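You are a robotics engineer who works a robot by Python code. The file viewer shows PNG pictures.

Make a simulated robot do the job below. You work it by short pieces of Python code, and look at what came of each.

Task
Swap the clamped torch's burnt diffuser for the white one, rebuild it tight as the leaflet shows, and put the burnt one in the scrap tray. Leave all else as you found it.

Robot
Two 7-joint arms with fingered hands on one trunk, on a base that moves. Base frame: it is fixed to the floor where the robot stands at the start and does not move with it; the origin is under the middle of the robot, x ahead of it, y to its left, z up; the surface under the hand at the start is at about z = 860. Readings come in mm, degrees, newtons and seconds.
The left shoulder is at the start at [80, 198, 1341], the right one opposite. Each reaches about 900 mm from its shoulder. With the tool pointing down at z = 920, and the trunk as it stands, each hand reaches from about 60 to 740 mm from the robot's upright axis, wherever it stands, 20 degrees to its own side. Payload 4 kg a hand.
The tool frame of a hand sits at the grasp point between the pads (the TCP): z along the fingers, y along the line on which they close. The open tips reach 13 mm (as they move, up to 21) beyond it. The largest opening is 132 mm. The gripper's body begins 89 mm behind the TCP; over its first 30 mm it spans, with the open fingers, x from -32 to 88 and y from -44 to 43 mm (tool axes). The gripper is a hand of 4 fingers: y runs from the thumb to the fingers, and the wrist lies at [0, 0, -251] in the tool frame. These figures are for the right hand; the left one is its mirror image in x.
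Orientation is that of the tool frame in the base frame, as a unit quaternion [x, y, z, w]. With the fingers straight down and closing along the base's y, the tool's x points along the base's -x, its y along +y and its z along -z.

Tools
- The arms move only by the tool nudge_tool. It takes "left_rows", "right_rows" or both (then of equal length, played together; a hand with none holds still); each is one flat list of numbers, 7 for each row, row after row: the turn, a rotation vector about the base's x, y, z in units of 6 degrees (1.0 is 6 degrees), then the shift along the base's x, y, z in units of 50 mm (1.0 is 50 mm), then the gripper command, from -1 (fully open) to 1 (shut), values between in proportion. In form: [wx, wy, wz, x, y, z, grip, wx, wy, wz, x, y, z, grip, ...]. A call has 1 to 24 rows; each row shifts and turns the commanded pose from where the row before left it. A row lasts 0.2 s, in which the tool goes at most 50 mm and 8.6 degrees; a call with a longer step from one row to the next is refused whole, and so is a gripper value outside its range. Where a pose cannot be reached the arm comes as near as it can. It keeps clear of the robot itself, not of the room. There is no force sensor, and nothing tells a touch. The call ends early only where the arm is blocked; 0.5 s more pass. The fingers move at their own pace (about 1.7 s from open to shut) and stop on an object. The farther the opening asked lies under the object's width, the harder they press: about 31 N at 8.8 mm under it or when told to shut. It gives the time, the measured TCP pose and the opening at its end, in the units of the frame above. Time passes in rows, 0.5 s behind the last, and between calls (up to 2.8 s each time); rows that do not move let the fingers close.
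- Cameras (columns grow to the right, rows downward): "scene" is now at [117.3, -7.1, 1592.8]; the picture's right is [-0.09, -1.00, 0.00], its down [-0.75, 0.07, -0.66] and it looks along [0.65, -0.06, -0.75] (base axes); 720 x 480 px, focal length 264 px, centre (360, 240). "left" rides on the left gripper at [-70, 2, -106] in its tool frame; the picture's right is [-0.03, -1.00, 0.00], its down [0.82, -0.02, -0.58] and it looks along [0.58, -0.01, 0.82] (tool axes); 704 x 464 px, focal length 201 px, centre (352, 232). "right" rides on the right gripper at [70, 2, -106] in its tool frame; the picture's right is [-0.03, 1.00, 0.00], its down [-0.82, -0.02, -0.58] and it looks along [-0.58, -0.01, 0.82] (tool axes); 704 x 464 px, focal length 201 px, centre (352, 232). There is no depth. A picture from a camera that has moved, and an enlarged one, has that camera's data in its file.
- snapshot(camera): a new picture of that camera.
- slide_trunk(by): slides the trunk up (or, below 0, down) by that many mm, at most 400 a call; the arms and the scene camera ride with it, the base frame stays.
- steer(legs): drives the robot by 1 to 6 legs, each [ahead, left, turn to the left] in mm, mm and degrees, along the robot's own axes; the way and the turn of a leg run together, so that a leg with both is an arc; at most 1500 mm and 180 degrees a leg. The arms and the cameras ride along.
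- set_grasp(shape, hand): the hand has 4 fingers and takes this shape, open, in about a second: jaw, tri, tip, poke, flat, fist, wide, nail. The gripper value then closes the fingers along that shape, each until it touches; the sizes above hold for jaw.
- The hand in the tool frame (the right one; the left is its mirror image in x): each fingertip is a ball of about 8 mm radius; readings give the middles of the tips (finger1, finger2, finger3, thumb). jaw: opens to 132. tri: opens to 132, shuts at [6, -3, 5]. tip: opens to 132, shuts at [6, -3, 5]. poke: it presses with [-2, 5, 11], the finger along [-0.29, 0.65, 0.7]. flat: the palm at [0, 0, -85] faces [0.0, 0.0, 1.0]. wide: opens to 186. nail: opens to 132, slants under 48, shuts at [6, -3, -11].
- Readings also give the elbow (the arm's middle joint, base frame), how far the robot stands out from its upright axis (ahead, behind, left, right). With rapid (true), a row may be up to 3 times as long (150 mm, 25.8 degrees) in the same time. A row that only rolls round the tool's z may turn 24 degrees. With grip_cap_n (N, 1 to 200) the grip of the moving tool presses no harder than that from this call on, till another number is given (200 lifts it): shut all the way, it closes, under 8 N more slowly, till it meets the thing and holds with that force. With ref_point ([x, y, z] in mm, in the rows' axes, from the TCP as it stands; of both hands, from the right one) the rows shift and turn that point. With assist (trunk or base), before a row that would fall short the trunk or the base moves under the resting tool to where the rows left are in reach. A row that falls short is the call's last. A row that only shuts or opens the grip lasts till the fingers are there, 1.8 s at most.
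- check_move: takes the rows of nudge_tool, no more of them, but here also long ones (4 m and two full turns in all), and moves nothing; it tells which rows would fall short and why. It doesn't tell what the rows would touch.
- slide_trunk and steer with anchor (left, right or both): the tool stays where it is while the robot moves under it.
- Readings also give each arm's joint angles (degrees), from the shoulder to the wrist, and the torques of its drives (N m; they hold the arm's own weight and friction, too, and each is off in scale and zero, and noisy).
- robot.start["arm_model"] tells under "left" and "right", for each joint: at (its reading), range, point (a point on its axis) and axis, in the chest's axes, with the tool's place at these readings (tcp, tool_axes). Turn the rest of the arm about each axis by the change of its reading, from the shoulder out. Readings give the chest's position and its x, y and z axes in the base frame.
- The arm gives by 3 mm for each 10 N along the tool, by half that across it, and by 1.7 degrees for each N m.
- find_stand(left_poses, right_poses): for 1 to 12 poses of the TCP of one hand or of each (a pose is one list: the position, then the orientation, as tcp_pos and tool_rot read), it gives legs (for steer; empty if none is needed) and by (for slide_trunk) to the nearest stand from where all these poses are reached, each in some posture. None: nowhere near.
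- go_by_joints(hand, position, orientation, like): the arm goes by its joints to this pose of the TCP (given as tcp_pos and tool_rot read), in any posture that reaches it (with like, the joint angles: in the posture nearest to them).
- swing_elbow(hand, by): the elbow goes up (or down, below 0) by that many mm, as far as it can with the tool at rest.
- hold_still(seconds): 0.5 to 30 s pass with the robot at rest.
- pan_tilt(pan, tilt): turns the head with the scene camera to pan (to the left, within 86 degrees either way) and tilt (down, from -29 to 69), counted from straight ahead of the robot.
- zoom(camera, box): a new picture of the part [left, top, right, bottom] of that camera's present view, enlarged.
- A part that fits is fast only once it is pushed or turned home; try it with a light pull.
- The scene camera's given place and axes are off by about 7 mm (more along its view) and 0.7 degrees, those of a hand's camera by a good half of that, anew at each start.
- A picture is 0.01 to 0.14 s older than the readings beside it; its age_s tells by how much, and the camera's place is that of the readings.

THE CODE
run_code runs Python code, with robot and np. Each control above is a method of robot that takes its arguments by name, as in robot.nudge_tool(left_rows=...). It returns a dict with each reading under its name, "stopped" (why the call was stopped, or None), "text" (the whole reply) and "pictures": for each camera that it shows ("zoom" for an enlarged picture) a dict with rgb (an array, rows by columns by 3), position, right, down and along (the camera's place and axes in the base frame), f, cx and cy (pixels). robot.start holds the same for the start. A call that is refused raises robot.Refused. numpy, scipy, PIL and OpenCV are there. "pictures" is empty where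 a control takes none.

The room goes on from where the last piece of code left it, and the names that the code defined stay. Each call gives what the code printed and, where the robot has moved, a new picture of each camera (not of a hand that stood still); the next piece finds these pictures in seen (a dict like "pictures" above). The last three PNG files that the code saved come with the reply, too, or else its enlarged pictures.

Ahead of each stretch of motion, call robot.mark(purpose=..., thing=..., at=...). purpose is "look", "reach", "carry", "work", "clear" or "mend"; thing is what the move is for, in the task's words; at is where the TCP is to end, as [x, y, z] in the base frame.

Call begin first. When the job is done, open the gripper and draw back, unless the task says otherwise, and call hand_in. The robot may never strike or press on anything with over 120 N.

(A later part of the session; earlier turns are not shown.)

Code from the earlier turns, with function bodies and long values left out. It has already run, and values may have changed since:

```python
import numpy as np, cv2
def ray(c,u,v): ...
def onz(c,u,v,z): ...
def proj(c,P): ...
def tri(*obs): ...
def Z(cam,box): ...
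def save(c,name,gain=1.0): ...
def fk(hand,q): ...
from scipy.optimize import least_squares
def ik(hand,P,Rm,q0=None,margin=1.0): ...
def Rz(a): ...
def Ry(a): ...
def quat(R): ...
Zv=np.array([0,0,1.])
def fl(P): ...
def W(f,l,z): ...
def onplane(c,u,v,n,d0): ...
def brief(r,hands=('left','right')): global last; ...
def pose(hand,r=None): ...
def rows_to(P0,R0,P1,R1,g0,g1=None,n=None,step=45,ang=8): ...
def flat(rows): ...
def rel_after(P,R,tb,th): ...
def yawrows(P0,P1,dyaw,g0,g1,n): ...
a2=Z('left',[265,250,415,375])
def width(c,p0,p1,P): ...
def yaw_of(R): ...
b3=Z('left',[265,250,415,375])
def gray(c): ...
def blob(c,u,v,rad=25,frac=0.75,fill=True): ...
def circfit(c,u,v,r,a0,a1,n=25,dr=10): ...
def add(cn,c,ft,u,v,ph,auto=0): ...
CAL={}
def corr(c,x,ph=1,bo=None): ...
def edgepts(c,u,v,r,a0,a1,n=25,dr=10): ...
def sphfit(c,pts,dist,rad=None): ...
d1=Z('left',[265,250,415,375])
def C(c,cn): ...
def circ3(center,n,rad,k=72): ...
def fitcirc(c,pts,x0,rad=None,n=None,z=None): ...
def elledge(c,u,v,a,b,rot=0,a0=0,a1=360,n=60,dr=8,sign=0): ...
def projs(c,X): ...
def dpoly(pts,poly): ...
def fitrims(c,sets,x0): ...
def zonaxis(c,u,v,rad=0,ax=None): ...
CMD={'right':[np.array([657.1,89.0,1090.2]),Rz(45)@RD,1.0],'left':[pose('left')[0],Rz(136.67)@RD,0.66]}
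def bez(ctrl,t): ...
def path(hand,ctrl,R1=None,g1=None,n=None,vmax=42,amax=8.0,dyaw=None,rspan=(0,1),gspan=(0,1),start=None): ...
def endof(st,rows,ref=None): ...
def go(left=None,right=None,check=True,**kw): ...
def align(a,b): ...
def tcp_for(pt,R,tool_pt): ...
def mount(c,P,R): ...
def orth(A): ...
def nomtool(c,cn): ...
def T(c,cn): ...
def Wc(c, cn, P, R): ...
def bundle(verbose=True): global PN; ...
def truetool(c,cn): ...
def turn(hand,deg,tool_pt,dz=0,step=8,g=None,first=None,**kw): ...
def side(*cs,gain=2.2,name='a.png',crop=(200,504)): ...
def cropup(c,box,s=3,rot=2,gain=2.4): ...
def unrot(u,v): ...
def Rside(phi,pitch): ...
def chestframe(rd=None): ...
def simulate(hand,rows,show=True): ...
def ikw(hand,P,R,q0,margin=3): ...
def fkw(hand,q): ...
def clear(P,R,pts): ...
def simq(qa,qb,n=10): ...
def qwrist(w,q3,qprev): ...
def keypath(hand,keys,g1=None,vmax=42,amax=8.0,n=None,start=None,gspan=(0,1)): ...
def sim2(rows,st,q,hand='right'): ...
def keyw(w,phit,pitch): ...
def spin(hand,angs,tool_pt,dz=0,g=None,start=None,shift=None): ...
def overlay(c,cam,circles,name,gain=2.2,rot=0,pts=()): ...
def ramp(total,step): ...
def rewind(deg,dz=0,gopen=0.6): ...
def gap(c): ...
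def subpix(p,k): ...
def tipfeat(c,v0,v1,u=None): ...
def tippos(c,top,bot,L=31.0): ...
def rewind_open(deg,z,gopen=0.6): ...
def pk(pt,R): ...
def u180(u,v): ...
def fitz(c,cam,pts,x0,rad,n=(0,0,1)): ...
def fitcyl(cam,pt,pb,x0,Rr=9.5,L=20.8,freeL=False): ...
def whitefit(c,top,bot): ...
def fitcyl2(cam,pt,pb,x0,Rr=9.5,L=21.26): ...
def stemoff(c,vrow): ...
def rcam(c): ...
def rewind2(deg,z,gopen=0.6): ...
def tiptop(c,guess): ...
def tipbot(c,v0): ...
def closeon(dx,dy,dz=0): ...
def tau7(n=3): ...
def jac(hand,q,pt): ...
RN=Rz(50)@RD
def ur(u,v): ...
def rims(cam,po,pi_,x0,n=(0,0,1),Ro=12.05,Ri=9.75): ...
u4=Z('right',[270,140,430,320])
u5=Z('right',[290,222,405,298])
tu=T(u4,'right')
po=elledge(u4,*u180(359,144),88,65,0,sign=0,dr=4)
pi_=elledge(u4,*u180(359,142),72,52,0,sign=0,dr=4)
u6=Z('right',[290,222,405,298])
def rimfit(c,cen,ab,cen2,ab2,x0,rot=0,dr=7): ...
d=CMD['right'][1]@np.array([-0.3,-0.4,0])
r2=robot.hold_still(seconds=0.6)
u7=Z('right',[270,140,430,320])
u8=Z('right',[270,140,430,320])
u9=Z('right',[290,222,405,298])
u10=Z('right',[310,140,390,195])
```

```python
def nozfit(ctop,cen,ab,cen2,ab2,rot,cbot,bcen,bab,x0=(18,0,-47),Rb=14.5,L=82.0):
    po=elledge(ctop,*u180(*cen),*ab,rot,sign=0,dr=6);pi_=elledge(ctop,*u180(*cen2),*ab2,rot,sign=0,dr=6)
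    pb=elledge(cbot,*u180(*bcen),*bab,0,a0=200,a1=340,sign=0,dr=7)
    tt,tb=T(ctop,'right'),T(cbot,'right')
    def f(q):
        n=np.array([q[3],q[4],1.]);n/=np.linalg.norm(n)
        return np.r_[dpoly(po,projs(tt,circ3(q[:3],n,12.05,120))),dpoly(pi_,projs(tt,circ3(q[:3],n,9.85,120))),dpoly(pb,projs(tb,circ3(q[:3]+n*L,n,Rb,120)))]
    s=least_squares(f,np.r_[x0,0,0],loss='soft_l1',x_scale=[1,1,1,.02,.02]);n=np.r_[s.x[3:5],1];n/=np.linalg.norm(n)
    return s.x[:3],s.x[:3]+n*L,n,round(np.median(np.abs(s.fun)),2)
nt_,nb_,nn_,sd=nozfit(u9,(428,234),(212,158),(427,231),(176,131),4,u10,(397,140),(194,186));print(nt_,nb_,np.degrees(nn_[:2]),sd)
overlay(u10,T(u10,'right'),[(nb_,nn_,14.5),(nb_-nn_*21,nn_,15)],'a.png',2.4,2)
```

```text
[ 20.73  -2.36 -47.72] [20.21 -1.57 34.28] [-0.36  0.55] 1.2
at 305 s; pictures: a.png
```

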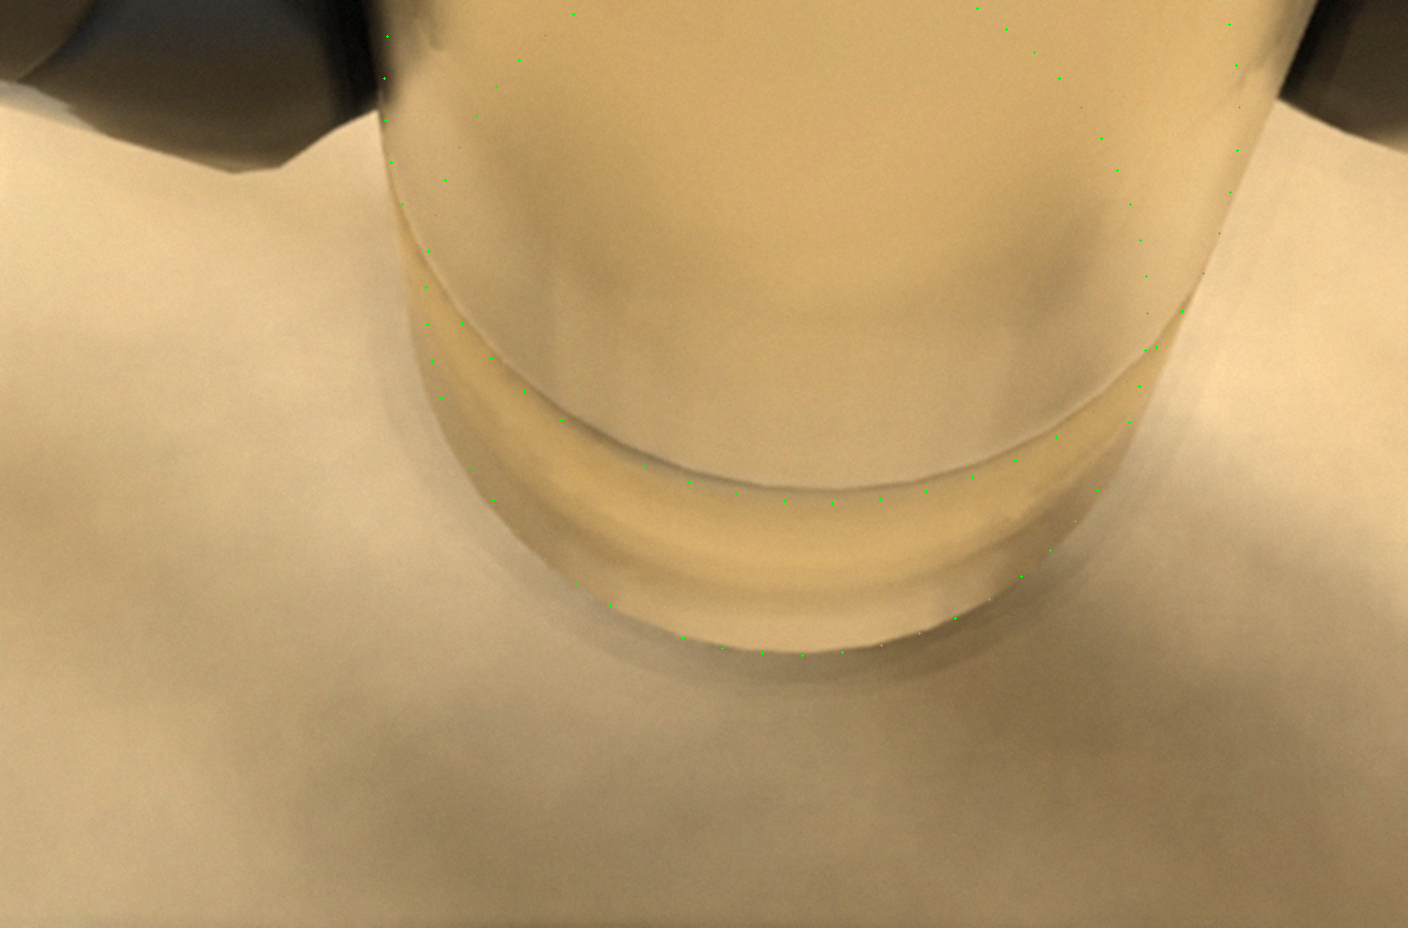

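```python
nb=np.array([19.8,-1.55,34.3]);nn=np.array([-0.009,0.0096,1.0]);nn/=np.linalg.norm(nn)
RNZ=align(RN@nn,-Zv)@RN
AXN=np.array([657.2,89.8,0])
PN=tcp_for(AXN+[0,0,1068.5],RNZ,nb)
rr=path('right',[W(650,-245,1060),W(735,-175,1112),PN+[0,0,2]+W(22,-22,0),PN],R1=RNZ,vmax=34)
cp,cA=chestframe();st,q=sim2(rr,CMD['right'],np.array(last['right_joint angles']))
st=CMD['right']
for rw in rr:
    st=endof(st,[rw]);b=st[0]+st[1]@nb;print(round(np.linalg.norm(b[:2]-AXN[:2])),round(b[2]),end=' | ')
print(robot.check_move(right_rows=flat(rr))['text'][:300])
```

```text
0 tcp [ 617. -249.  932.] wrist [ 617. -249. 1184.] q [  -9.  -53.   77.   72.   40. -119.  -71.] 0.0 wall 28 torch 102 nozzle 19 zmin 919
1 tcp [ 625. -246.  959.] wrist [ 626. -246. 1210.] q [  -9.  -53.   81.   71.   43. -124.  -68.] 0.0 wall 28 torch 95 nozzle 17 zmin 945
2 tcp [ 638. -240.  989.] wrist [ 638. -239. 1240.] q [  -9.  -52.   87.   68.   47. -130.  -63.] 0.0 wall 27 torch 85 nozzle 40 zmin 975
3 tcp [ 652. -230. 1017.] wrist [ 652. -229. 1268.] q [ -11.  -50.   93.   63.   50. -135.  -59.] 0.0 wall 25 torch 72 nozzle 70 zmin 1003
4 tcp [ 667. -216. 1043.] wrist [ 667. -215. 1294.] q [ -12.  -45.   95.   59.   54. -141.  -52.] 0.0 wall 24 torch 56 nozzle 101 zmin 1029
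5 tcp [ 681. -197. 1066.] wrist [ 681. -196. 1317.] q [ -15.  -38.   95.   56.   60. -149.  -44.] 0.0 wall 25 torch 40 nozzle 130 zmin 1052
6 tcp [ 692. -173. 1085.] wrist [ 693. -171. 1336.] q [ -18.  -31.   95.   51.   65. -154.  -37.] 0.0 wall 26 torch 29 nozzle 156 zmin 1071
7 tcp [ 697. -143. 1098.] wrist [ 697. -141. 1349.] q [ -21.  -25.   95.   46.   67. -156.  -31.] 0.0 wall 27 torch 21 nozzle 178 zmin 1084
8 tcp [ 691. -111. 1103.] wrist [ 692. -109. 1355.] q [ -26.  -22.   95.   42.   67. -156.  -26.] 0.0 wall 27 torch 8 nozzle 193 zmin 1089
9 tcp [ 679.  -88. 1103.] wrist [ 679.  -85. 1355.] q [ -30.  -21.   95.   42.   66. -156.  -23.] 0.0 wall 24 torch 27 nozzle 200 zmin 1089
10 tcp [ 672.  -81. 1103.] wrist [ 673.  -78. 1354.] q [ -31.  -22.   95.   42.   66. -156.  -22.] 0.0 wall 22 torch 34 nozzle 202 zmin 1089
176 898 | 171 924 | 162 954 | 150 983 | 135 1009 | 117 1032 | 94 1051 | 67 1064 | 36 1069 | 10 1069 | 0 1069 | every row is in reach
right fingertips at the last pose, as now bent (base frame): [[643.0, 104.0, 1098.0], [677.0, 124.0, 1097.0], [683.0, 118.0, 1097.0], [673.0, 78.0, 1098.0]]
at 305 s; pictures: scene
```

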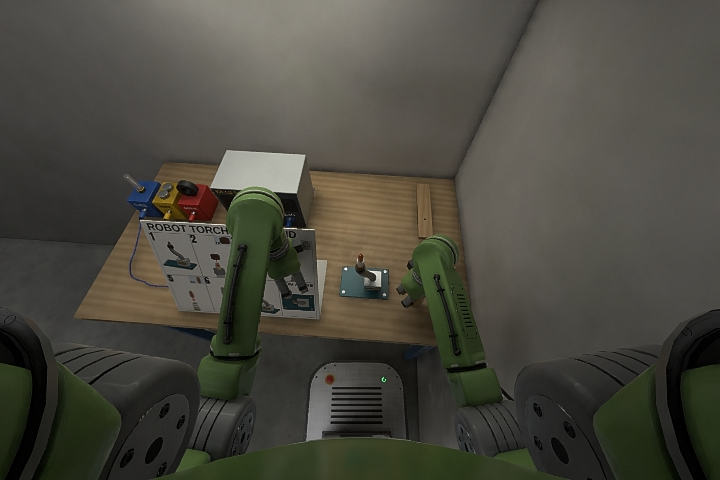

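```python
PN=PN+[0,0,1.5]
rr=path('right',[W(650,-245,1060),W(735,-175,1115),PN+[0,0,2]+W(22,-22,0),PN],R1=RNZ,vmax=30)
r=go(right=rr)
v1=Z('right',[300,120,400,200]);v2=Z('left',[285,290,395,375]);v3=Z('scene',[325,225,400,285]);v4=Z('right',[290,222,405,298])
save(np.rot90(v1['rgb'],2),'a.png',2.2);save(np.rot90(v2['rgb'],2),'b.png',1.8);save(v3,'c.png',1.8)
```

```text
t 308.3 stopped None trunk [-839.0, 1.0] base [281.1, -46.6, 20.5]
right [671.4, 107.4, 1103.1] yaw,pitch,roll [49.9   0.35 -0.21] w 16.2 
   tips [[18.5, 18.3, 3.9], [-17.5, 5.3, 5.2], [-17.7, -4.0, 4.0], [19.6, -20.3, 4.2]] 
   q [-31.0, -22.6, 96.1, 41.8, 66.3, -155.7, -21.8] 
   tau [1.13, 9.79, 13.24, 6.47, 0.18, -0.18, 0.05]
   cmd [ 668.69  106.41 1104.1 ] meas-cmd [ 2.71  0.99 -1.  ] rot err [ 0.34  0.15 -0.1 ]
at 308 s; pictures: scene, right, a.png, b.png, c.png
```

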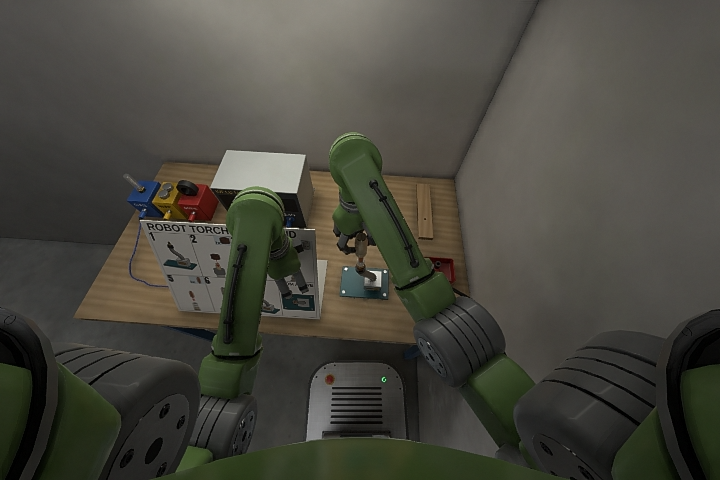

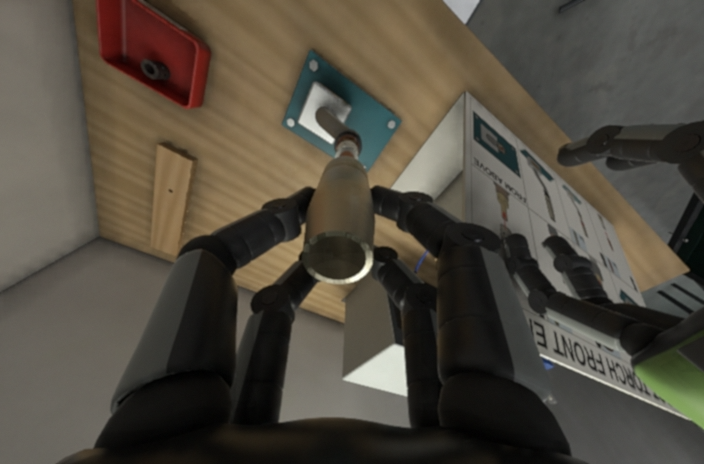

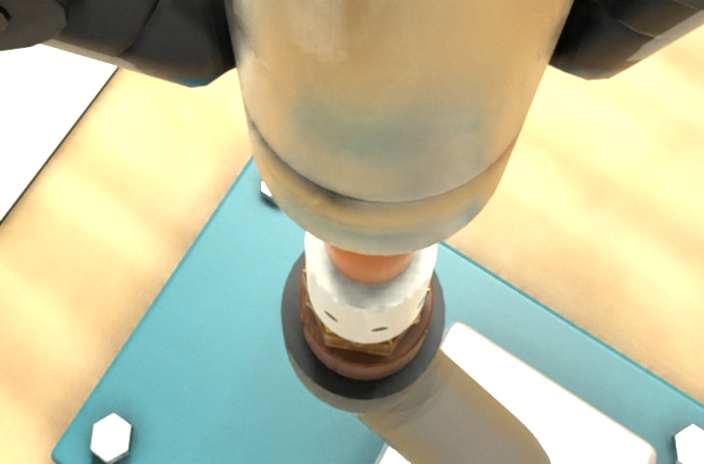

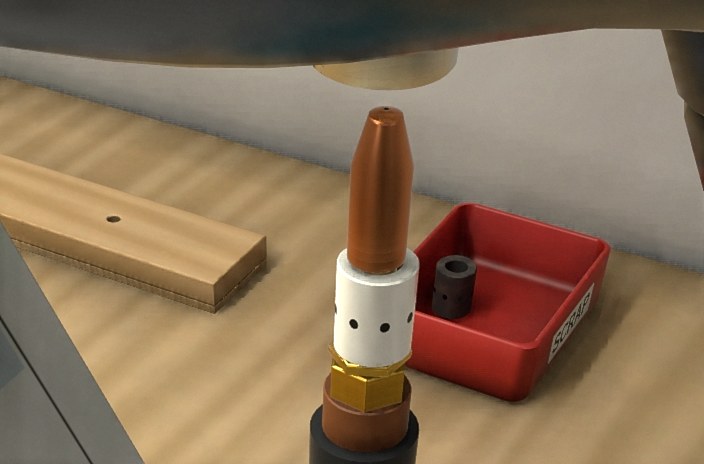

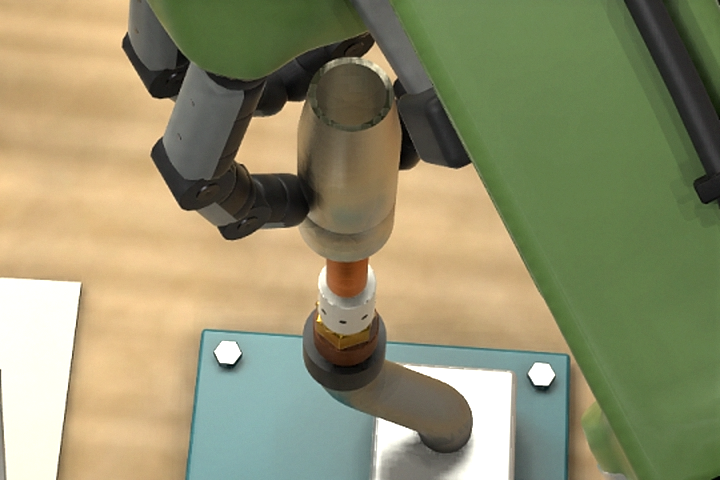

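```python
r=go(right=path('right',[CMD['right'][0]+[0.8,0.3,-36]],n=5))
def views():
    global w1,w2,w3,w4
    w1=Z('right',[300,120,400,200]);w2=Z('left',[290,275,390,355]);w3=Z('scene',[335,235,395,285]);w4=Z('right',[290,222,405,298])
    save(np.rot90(w1['rgb'],2),'a.png',2.2);save(np.rot90(w2['rgb'],2),'b.png',1.8);save(np.hstack([w3['rgb'][:464,180:540],np.rot90(w4['rgb'],2)]),'c.png',1.9)
views()
```

```text
t 310.6 stopped None trunk [-839.0, 1.0] base [281.1, -46.6, 20.5]
right [669.7, 107.7, 1067.6] yaw,pitch,roll [49.9   0.3  -0.11] w 16.2 
   tips [[17.7, 17.9, 5.0], [-17.5, 5.3, 5.2], [-17.7, -4.0, 4.0], [19.6, -20.3, 4.2]] 
   q [-31.0, -22.8, 87.6, 48.2, 61.3, -149.7, -26.9] 
   tau [0.58, 9.75, 13.37, 6.4, 0.14, -0.3, 0.1]
   cmd [ 669.49  106.71 1068.1 ] meas-cmd [ 0.21  0.99 -0.5 ] rot err [ 0.44  0.2  -0.1 ]
at 311 s; pictures: scene, right, a.png, b.png, c.png
```

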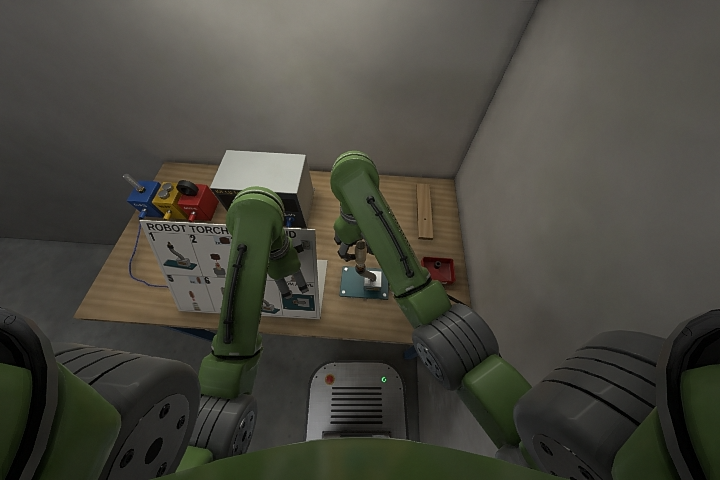

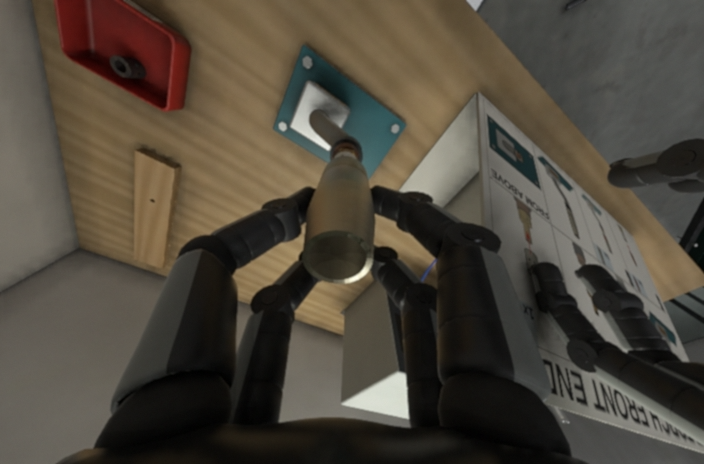

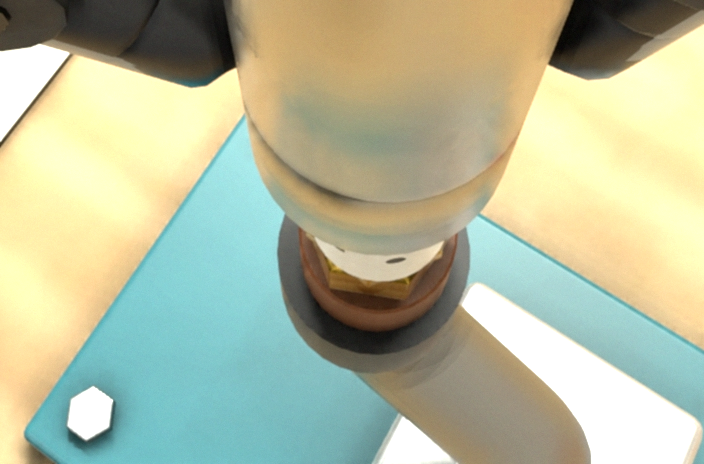

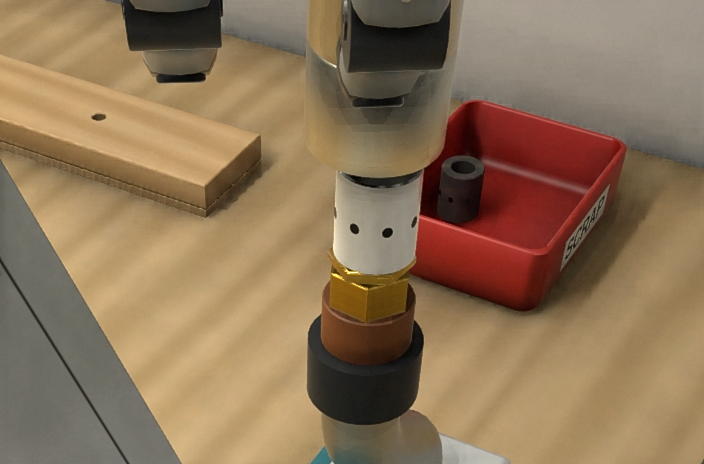

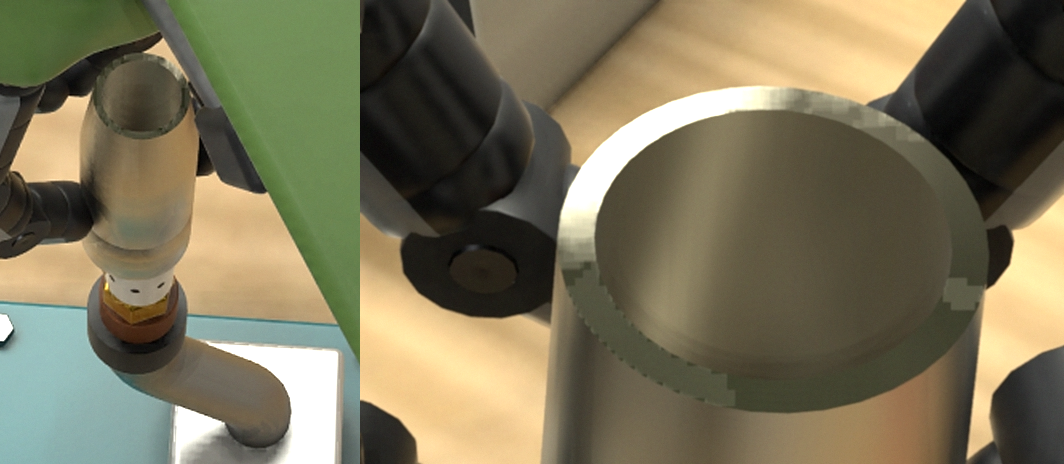

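```python
import inspect
print(CMD)
views()
```

```text
{'right': [array([ 669.49,  106.71, 1068.1 ]), array([[-0.64, -0.77,  0.  ],
       [-0.77,  0.64, -0.01],
       [ 0.01, -0.01, -1.  ]]), np.float64(1.0)], 'left': [array([ 543.44,  227.59, 1058.  ]), array([[ 0.71, -0.71,  0.  ],
       [-0.71, -0.71,  0.  ],
       [ 0.  ,  0.  , -1.  ]]), np.float64(0.09999999999999998)]}
at 311 s; pictures: a.png, b.png, c.png
```

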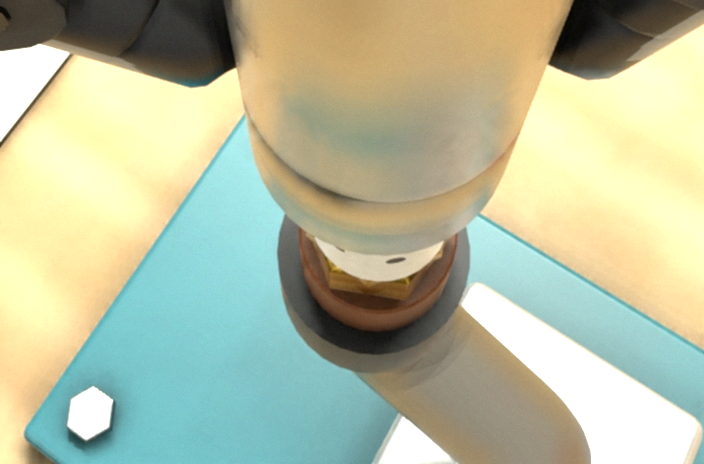

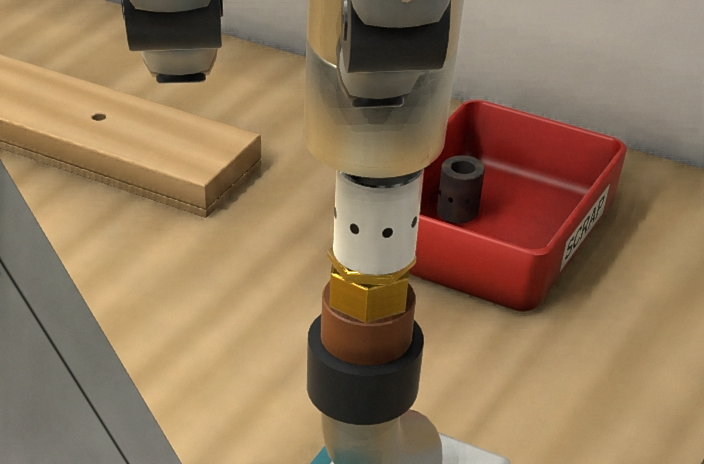

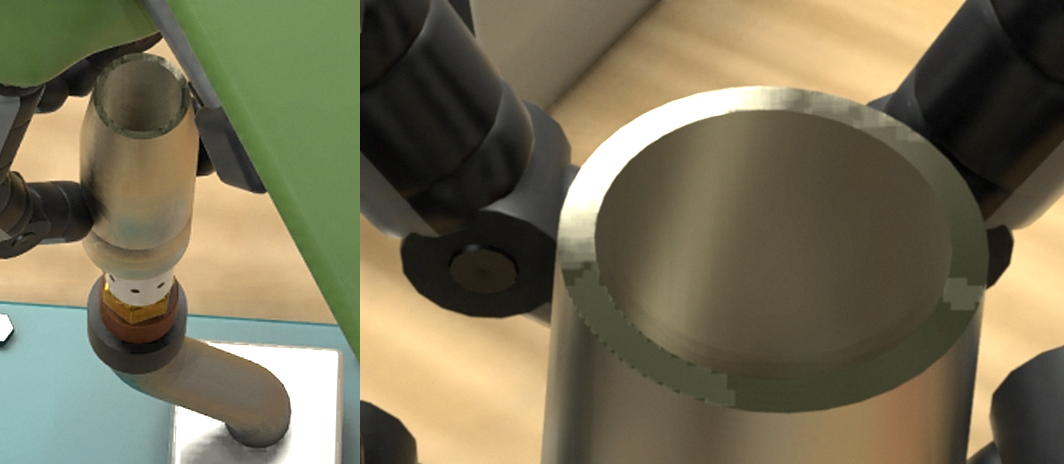

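```python
tgt=CMD['right'][0]+np.array([0.3,-0.4,-34.0])
robot.mark(purpose='carry',thing='nozzle',at=[float(x) for x in tgt])
r=go(right=path('right',[tgt],n=8))
views()
```

```text
t 312.7 stopped None trunk [-839.0, 1.0] base [281.2, -46.6, 20.5]
right [669.6, 106.4, 1034.1] yaw,pitch,roll [49.9   0.75 -0.79] w 16.2 
   tips [[17.7, 17.9, 5.0], [-17.5, 5.3, 5.2], [-17.7, -4.0, 4.0], [19.6, -20.3, 4.2]] 
   q [-31.1, -22.4, 80.7, 52.1, 56.4, -144.2, -31.4] 
   tau [0.73, 9.59, 13.47, 6.42, 0.17, -0.34, 0.12]
   cmd [ 669.79  106.31 1034.1 ] meas-cmd [-0.19  0.09 -0.  ] rot err [-0.33 -0.03 -0.1 ]
at 313 s; pictures: scene, right, a.png, b.png, c.png
```

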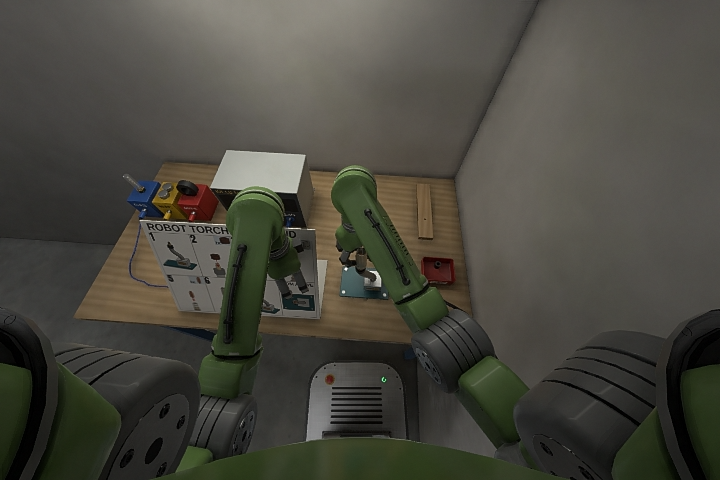

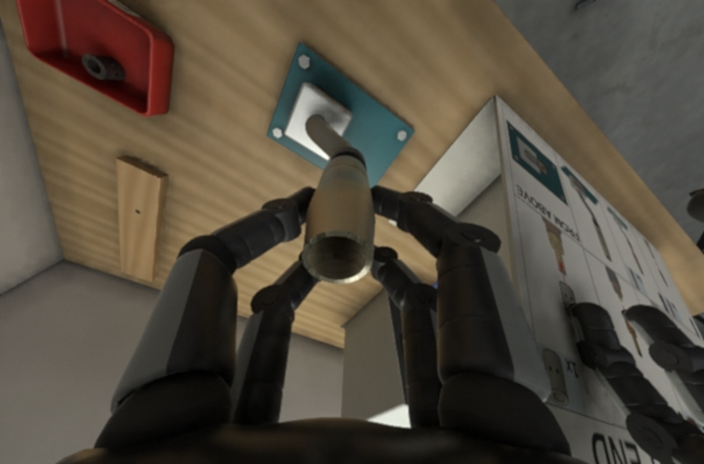

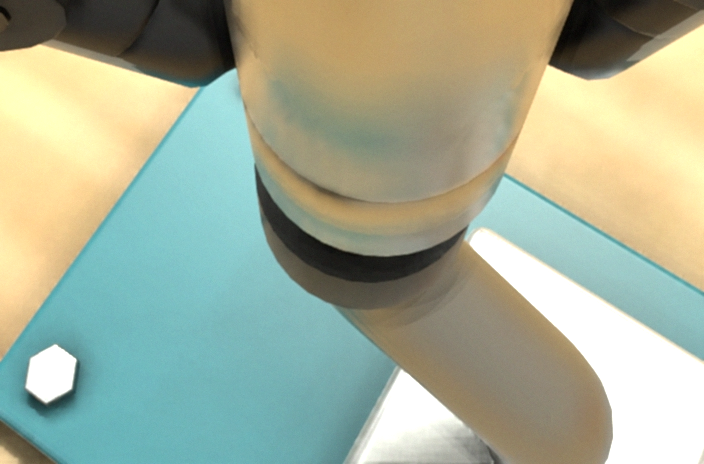

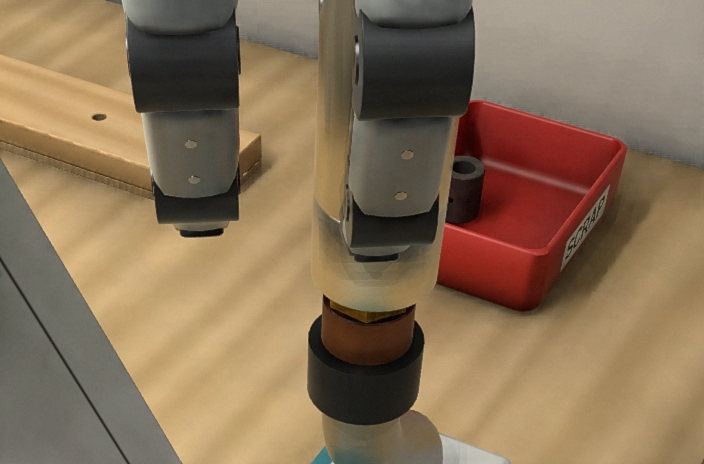

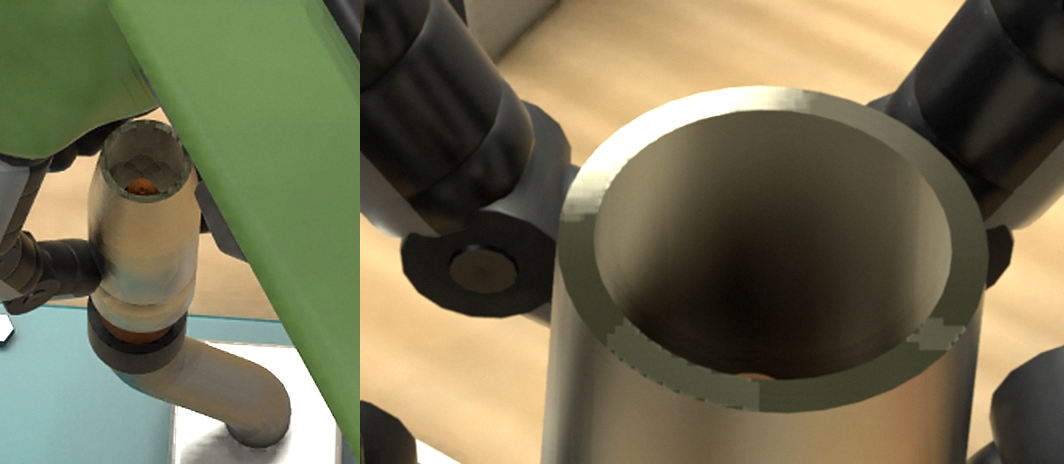

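```python
print(AXN,nb)
x1=Z('right',[322,135,378,175]);x2=Z('left',[318,288,362,322]);x3=Z('scene',[352,256,374,276])
save(np.rot90(x1['rgb'],2),'a.png',2.2);save(np.rot90(x2['rgb'],2),'b.png',1.9);save(x3['rgb'],'c.png',2.2)
```

```text
[657.2  89.8   0. ] [19.8  -1.55 34.3 ]
at 313 s; pictures: a.png, b.png, c.png
```

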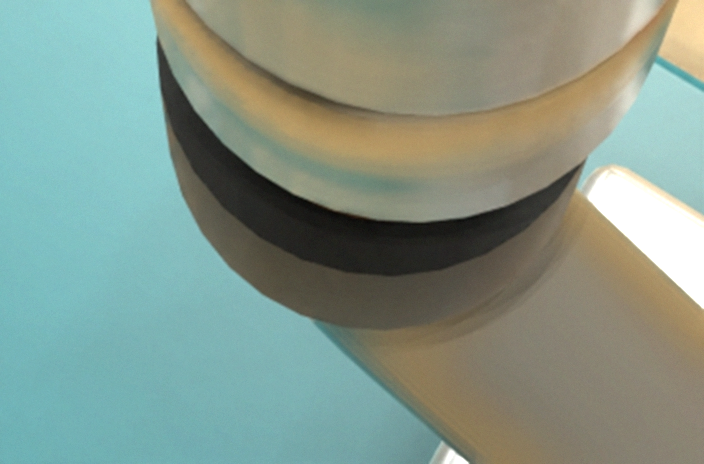

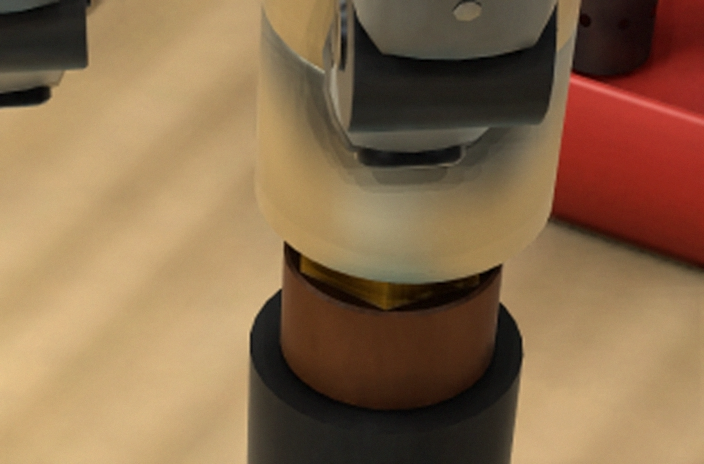

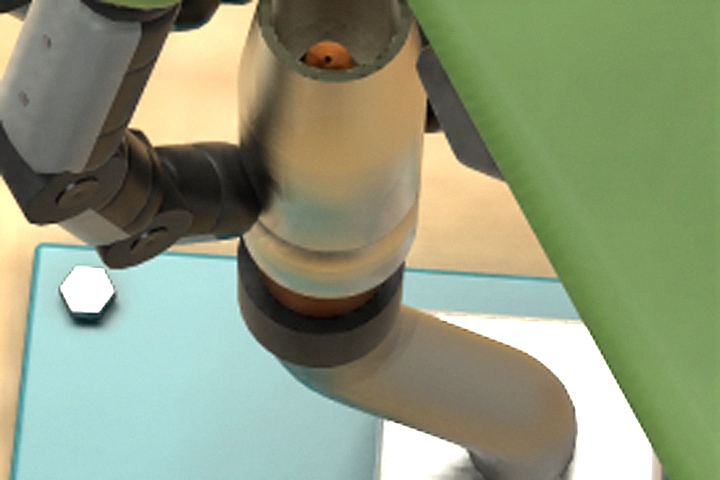

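```python
from scipy.optimize import least_squares
P,R=pose('right');print(P)
cR=C(x1,'right');cL=C(x2,'left');cS=C(x3,'scene') if 'scene' in CAL else x3
def onz(c,uv,z):
    p,d=ray(c,*uv);return (p+d*(z-p[2])/d[2])[:2]
def fitc(c,uvs,z):
    Q=np.array([onz(c,uv,z) for uv in uvs])
    s=least_squares(lambda x:np.linalg.norm(Q-x[:2],axis=1)-x[2],np.r_[Q.mean(0),14]);return s.x,np.abs(s.fun).max()
# right cam
nzr=[u180(*p) for p in [(158,36),(172,78),(200,122),(250,172),(300,201),(350,216),(410,222),(470,216),(530,195),(585,160),(620,120),(650,66)]]
colr=[u180(*p) for p in [(160,78),(172,130),(200,177),(250,229),(300,258),(340,270),(385,274),(440,269),(490,251),(540,215),(572,177)]]
colb=[u180(*p) for p in [(180,190),(205,235),(250,285),(312,319),(375,328),(430,324)]]
print('right nozzle',fitc(cR,nzr,1000.),'collar',fitc(cR,colr,982.5))
print('left',zonaxis(cL,*u180(405.5,190)),zonaxis(cL,*u180(393,262)),zonaxis(cL,*u180(386,340)),zonaxis(cL,*u180(380,460)), cL['position'])
print('scene',zonaxis(cS,329,215),zonaxis(cS,320,275),zonaxis(cS,333,5),zonaxis(cS,327,58),cS['position'])
print('nozzle bottom by tool',P+R@nb)
```

```text
[ 669.6  106.4 1034.1]
right nozzle (array([657.07,  88.35,  15.14]), np.float64(0.12022312040577532)) collar (array([657.02,  89.36,  14.56]), np.float64(0.08359800511531112))
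left (np.float64(1001.5), np.float64(2.94)) (np.float64(993.1), np.float64(2.2)) (np.float64(983.5), np.float64(2.05)) (np.float64(967.7), np.float64(2.31)) [ 494.82  269.44 1167.82]
scene (np.float64(998.9), np.float64(1.57)) (np.float64(972.9), np.float64(0.4)) (np.float64(1078.1), np.float64(0.96)) (np.float64(1059.5), np.float64(0.32)) [ 383.07   -4.62 1657.2 ]
nozzle bottom by tool [ 658.11   89.61 1000.09]
at 313 s; pictures: none, as the robot has not moved
```

```python
P0=CMD['right'][0].copy()
tgt=P0+np.array([0.15,1.0,-17.5])
robot.mark(purpose='work',thing='nozzle',at=[float(x) for x in tgt])
steps=[(0.15,0.8,-0.8),(0,0.2,-1.2),(0,0,-2),(0,0,-2.5),(0,0,-3),(0,0,-3),(0,0,-3),(0,0,-2)]
rows=[[0,0,0,a/50,b/50,c/50,1.0] for a,b,c in steps]
r=go(right=rows)
views()
```

```text
t 314.8 stopped None trunk [-839.0, 1.0] base [281.1, -46.6, 20.5]
right [670.3, 107.7, 1017.7] yaw,pitch,roll [49.9   0.75 -0.79] w 16.2 
   tips [[17.7, 17.9, 5.0], [-17.5, 5.3, 5.2], [-17.7, -4.0, 4.0], [19.6, -20.3, 4.2]] 
   q [-31.2, -21.2, 77.1, 52.9, 54.0, -141.0, -33.6] 
   tau [0.69, 9.19, 13.25, 7.09, 0.13, -0.14, 0.08]
   cmd [ 669.94  107.31 1016.6 ] meas-cmd [0.36 0.39 1.1 ] rot err [-0.33 -0.03 -0.1 ]
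at 315 s; pictures: scene, right, a.png, b.png, c.png
```

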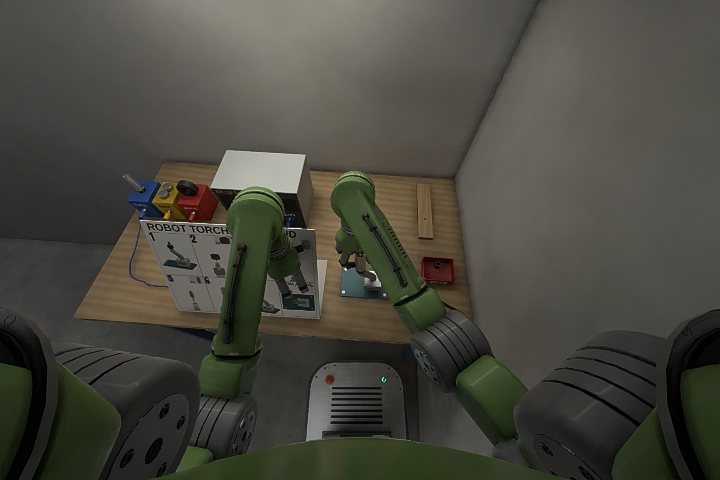

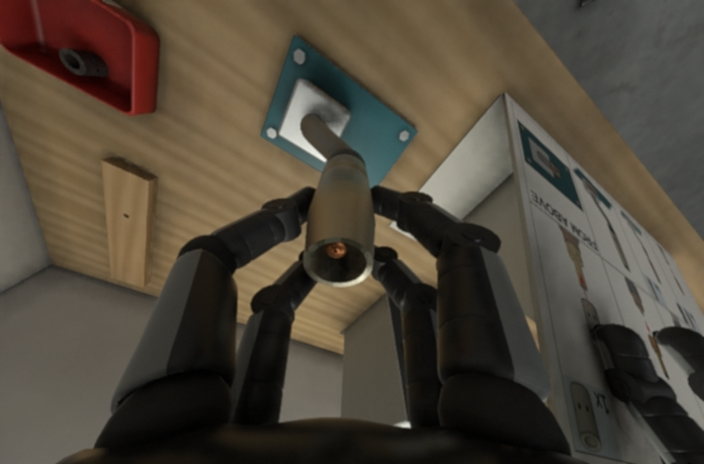

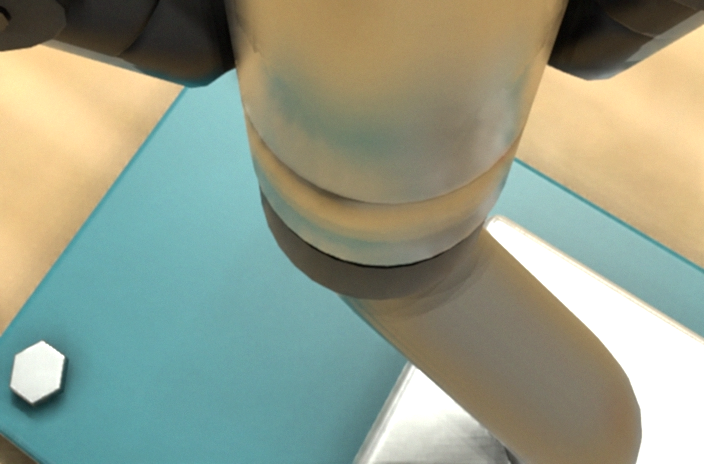

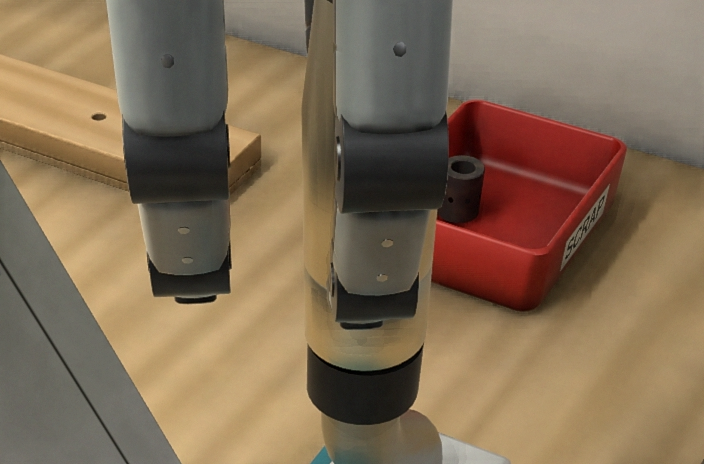

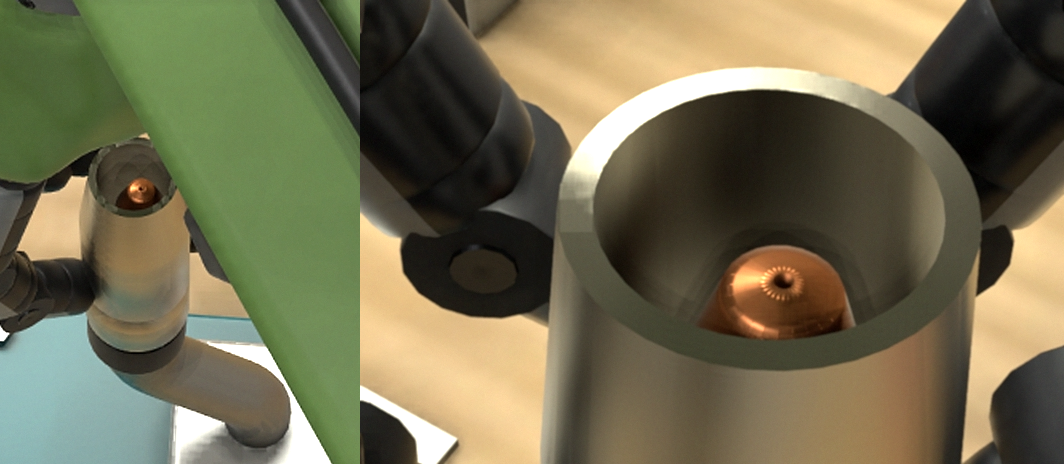

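```python
x1=Z('right',[322,135,378,175]);x2=Z('left',[318,275,362,309]);x3=Z('scene',[350,250,376,272]);x4=Z('right',[295,228,385,296])
save(np.rot90(x1['rgb'],2),'a.png',2.2);save(np.rot90(x2['rgb'],2),'b.png',2.2);save(np.hstack([x3['rgb'][:464],np.rot90(x4['rgb'],2)]),'c.png',2.0)
```

```text
at 315 s; pictures: a.png, b.png, c.png
```

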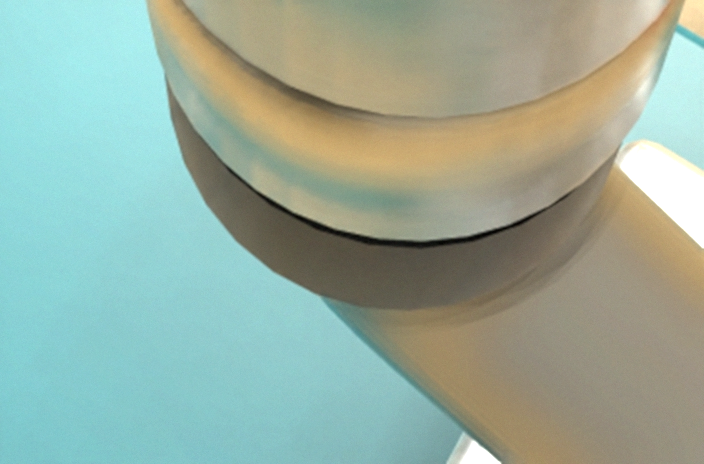

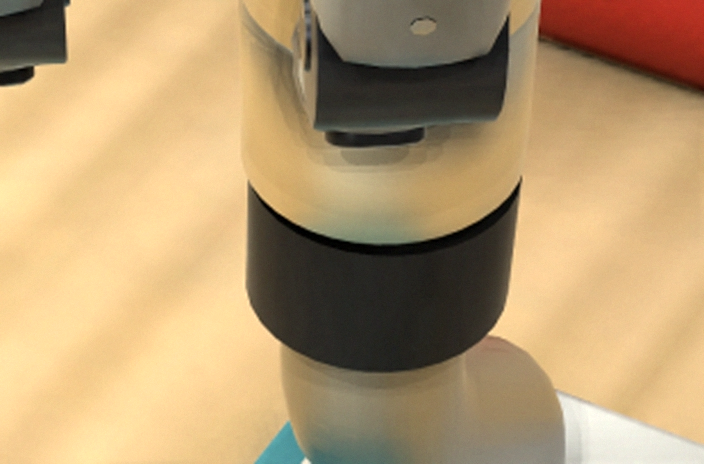

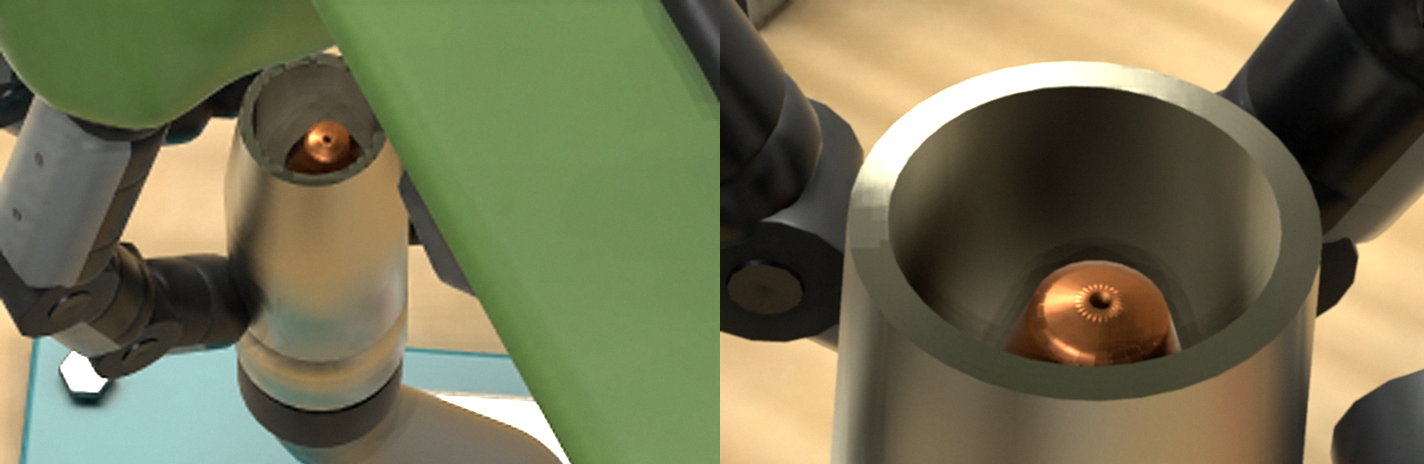

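```python
for n,c in (('a',a2),('b',b3),('c',d1)):
    print(n,c['position'],c['f'],c['rgb'].shape)
    save(np.rot90(c['rgb'],2),n+'.png',2.0)
```

```text
a [ 483.5  270.2 1165.9] 747.1 (464, 704, 3)
b [ 483.9  270.2 1166.9] 747.1 (464, 704, 3)
c [ 484.9  270.6 1165.8] 747.1 (464, 704, 3)
at 315 s; pictures: a.png, b.png, c.png
```

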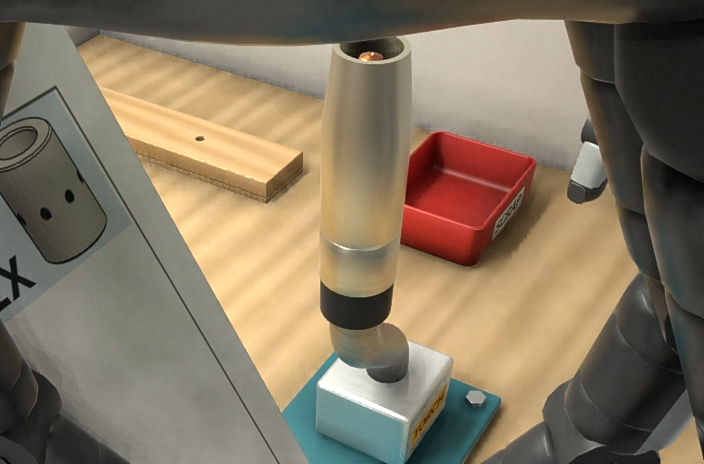

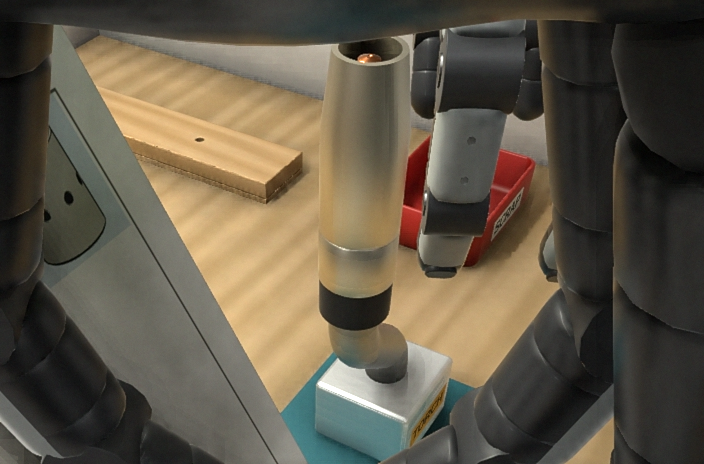

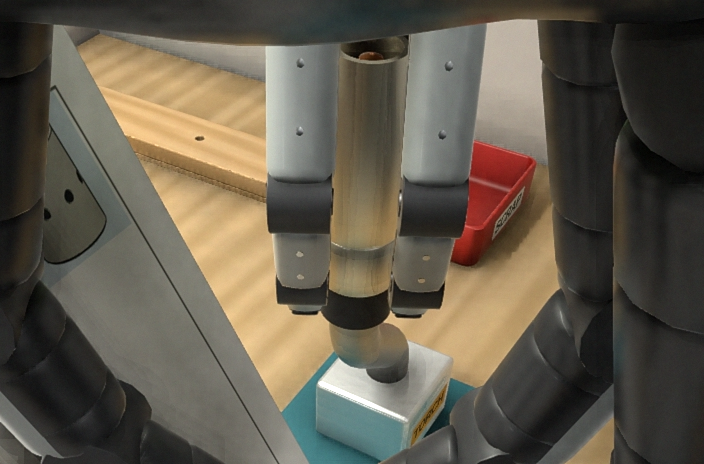

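```python
P0=CMD['right'][0].copy()
tgt=P0+np.array([0,0,-6.0])
robot.mark(purpose='work',thing='nozzle',at=[float(x) for x in tgt])
rows=[[0,0,0,0,0,c/50,1.0] for c in (-1.5,-1.5,-1.5,-1.5)]
r=go(right=rows)
x1=Z('right',[322,135,378,175]);x2=Z('left',[318,275,362,309]);x3=Z('scene',[350,250,376,272]);x4=Z('right',[295,228,385,296])
save(np.rot90(x1['rgb'],2),'a.png',2.2);save(np.rot90(x2['rgb'],2),'b.png',2.2);save(np.hstack([x3['rgb'][:464],np.rot90(x4['rgb'],2)]),'c.png',2.0)
```

```text
t 316.1 stopped None trunk [-839.0, 1.0] base [281.2, -46.6, 20.5]
right [668.0, 107.4, 1013.9] yaw,pitch,roll [49.9   0.75 -0.79] w 16.6 
   tips [[18.1, 16.9, 3.3], [-17.5, 5.3, 5.2], [-17.7, -4.0, 4.0], [17.0, -19.6, 3.9]] 
   q [-31.3, -21.3, 76.6, 53.2, 53.6, -140.5, -34.0] 
   tau [-0.23, 6.73, 9.82, 4.28, 0.7, 0.15, 0.12]
   cmd [ 669.94  107.31 1010.6 ] meas-cmd [-1.94  0.09  3.3 ] rot err [-0.33 -0.03 -0.1 ]
at 316 s; pictures: scene, a.png, b.png, c.png
```

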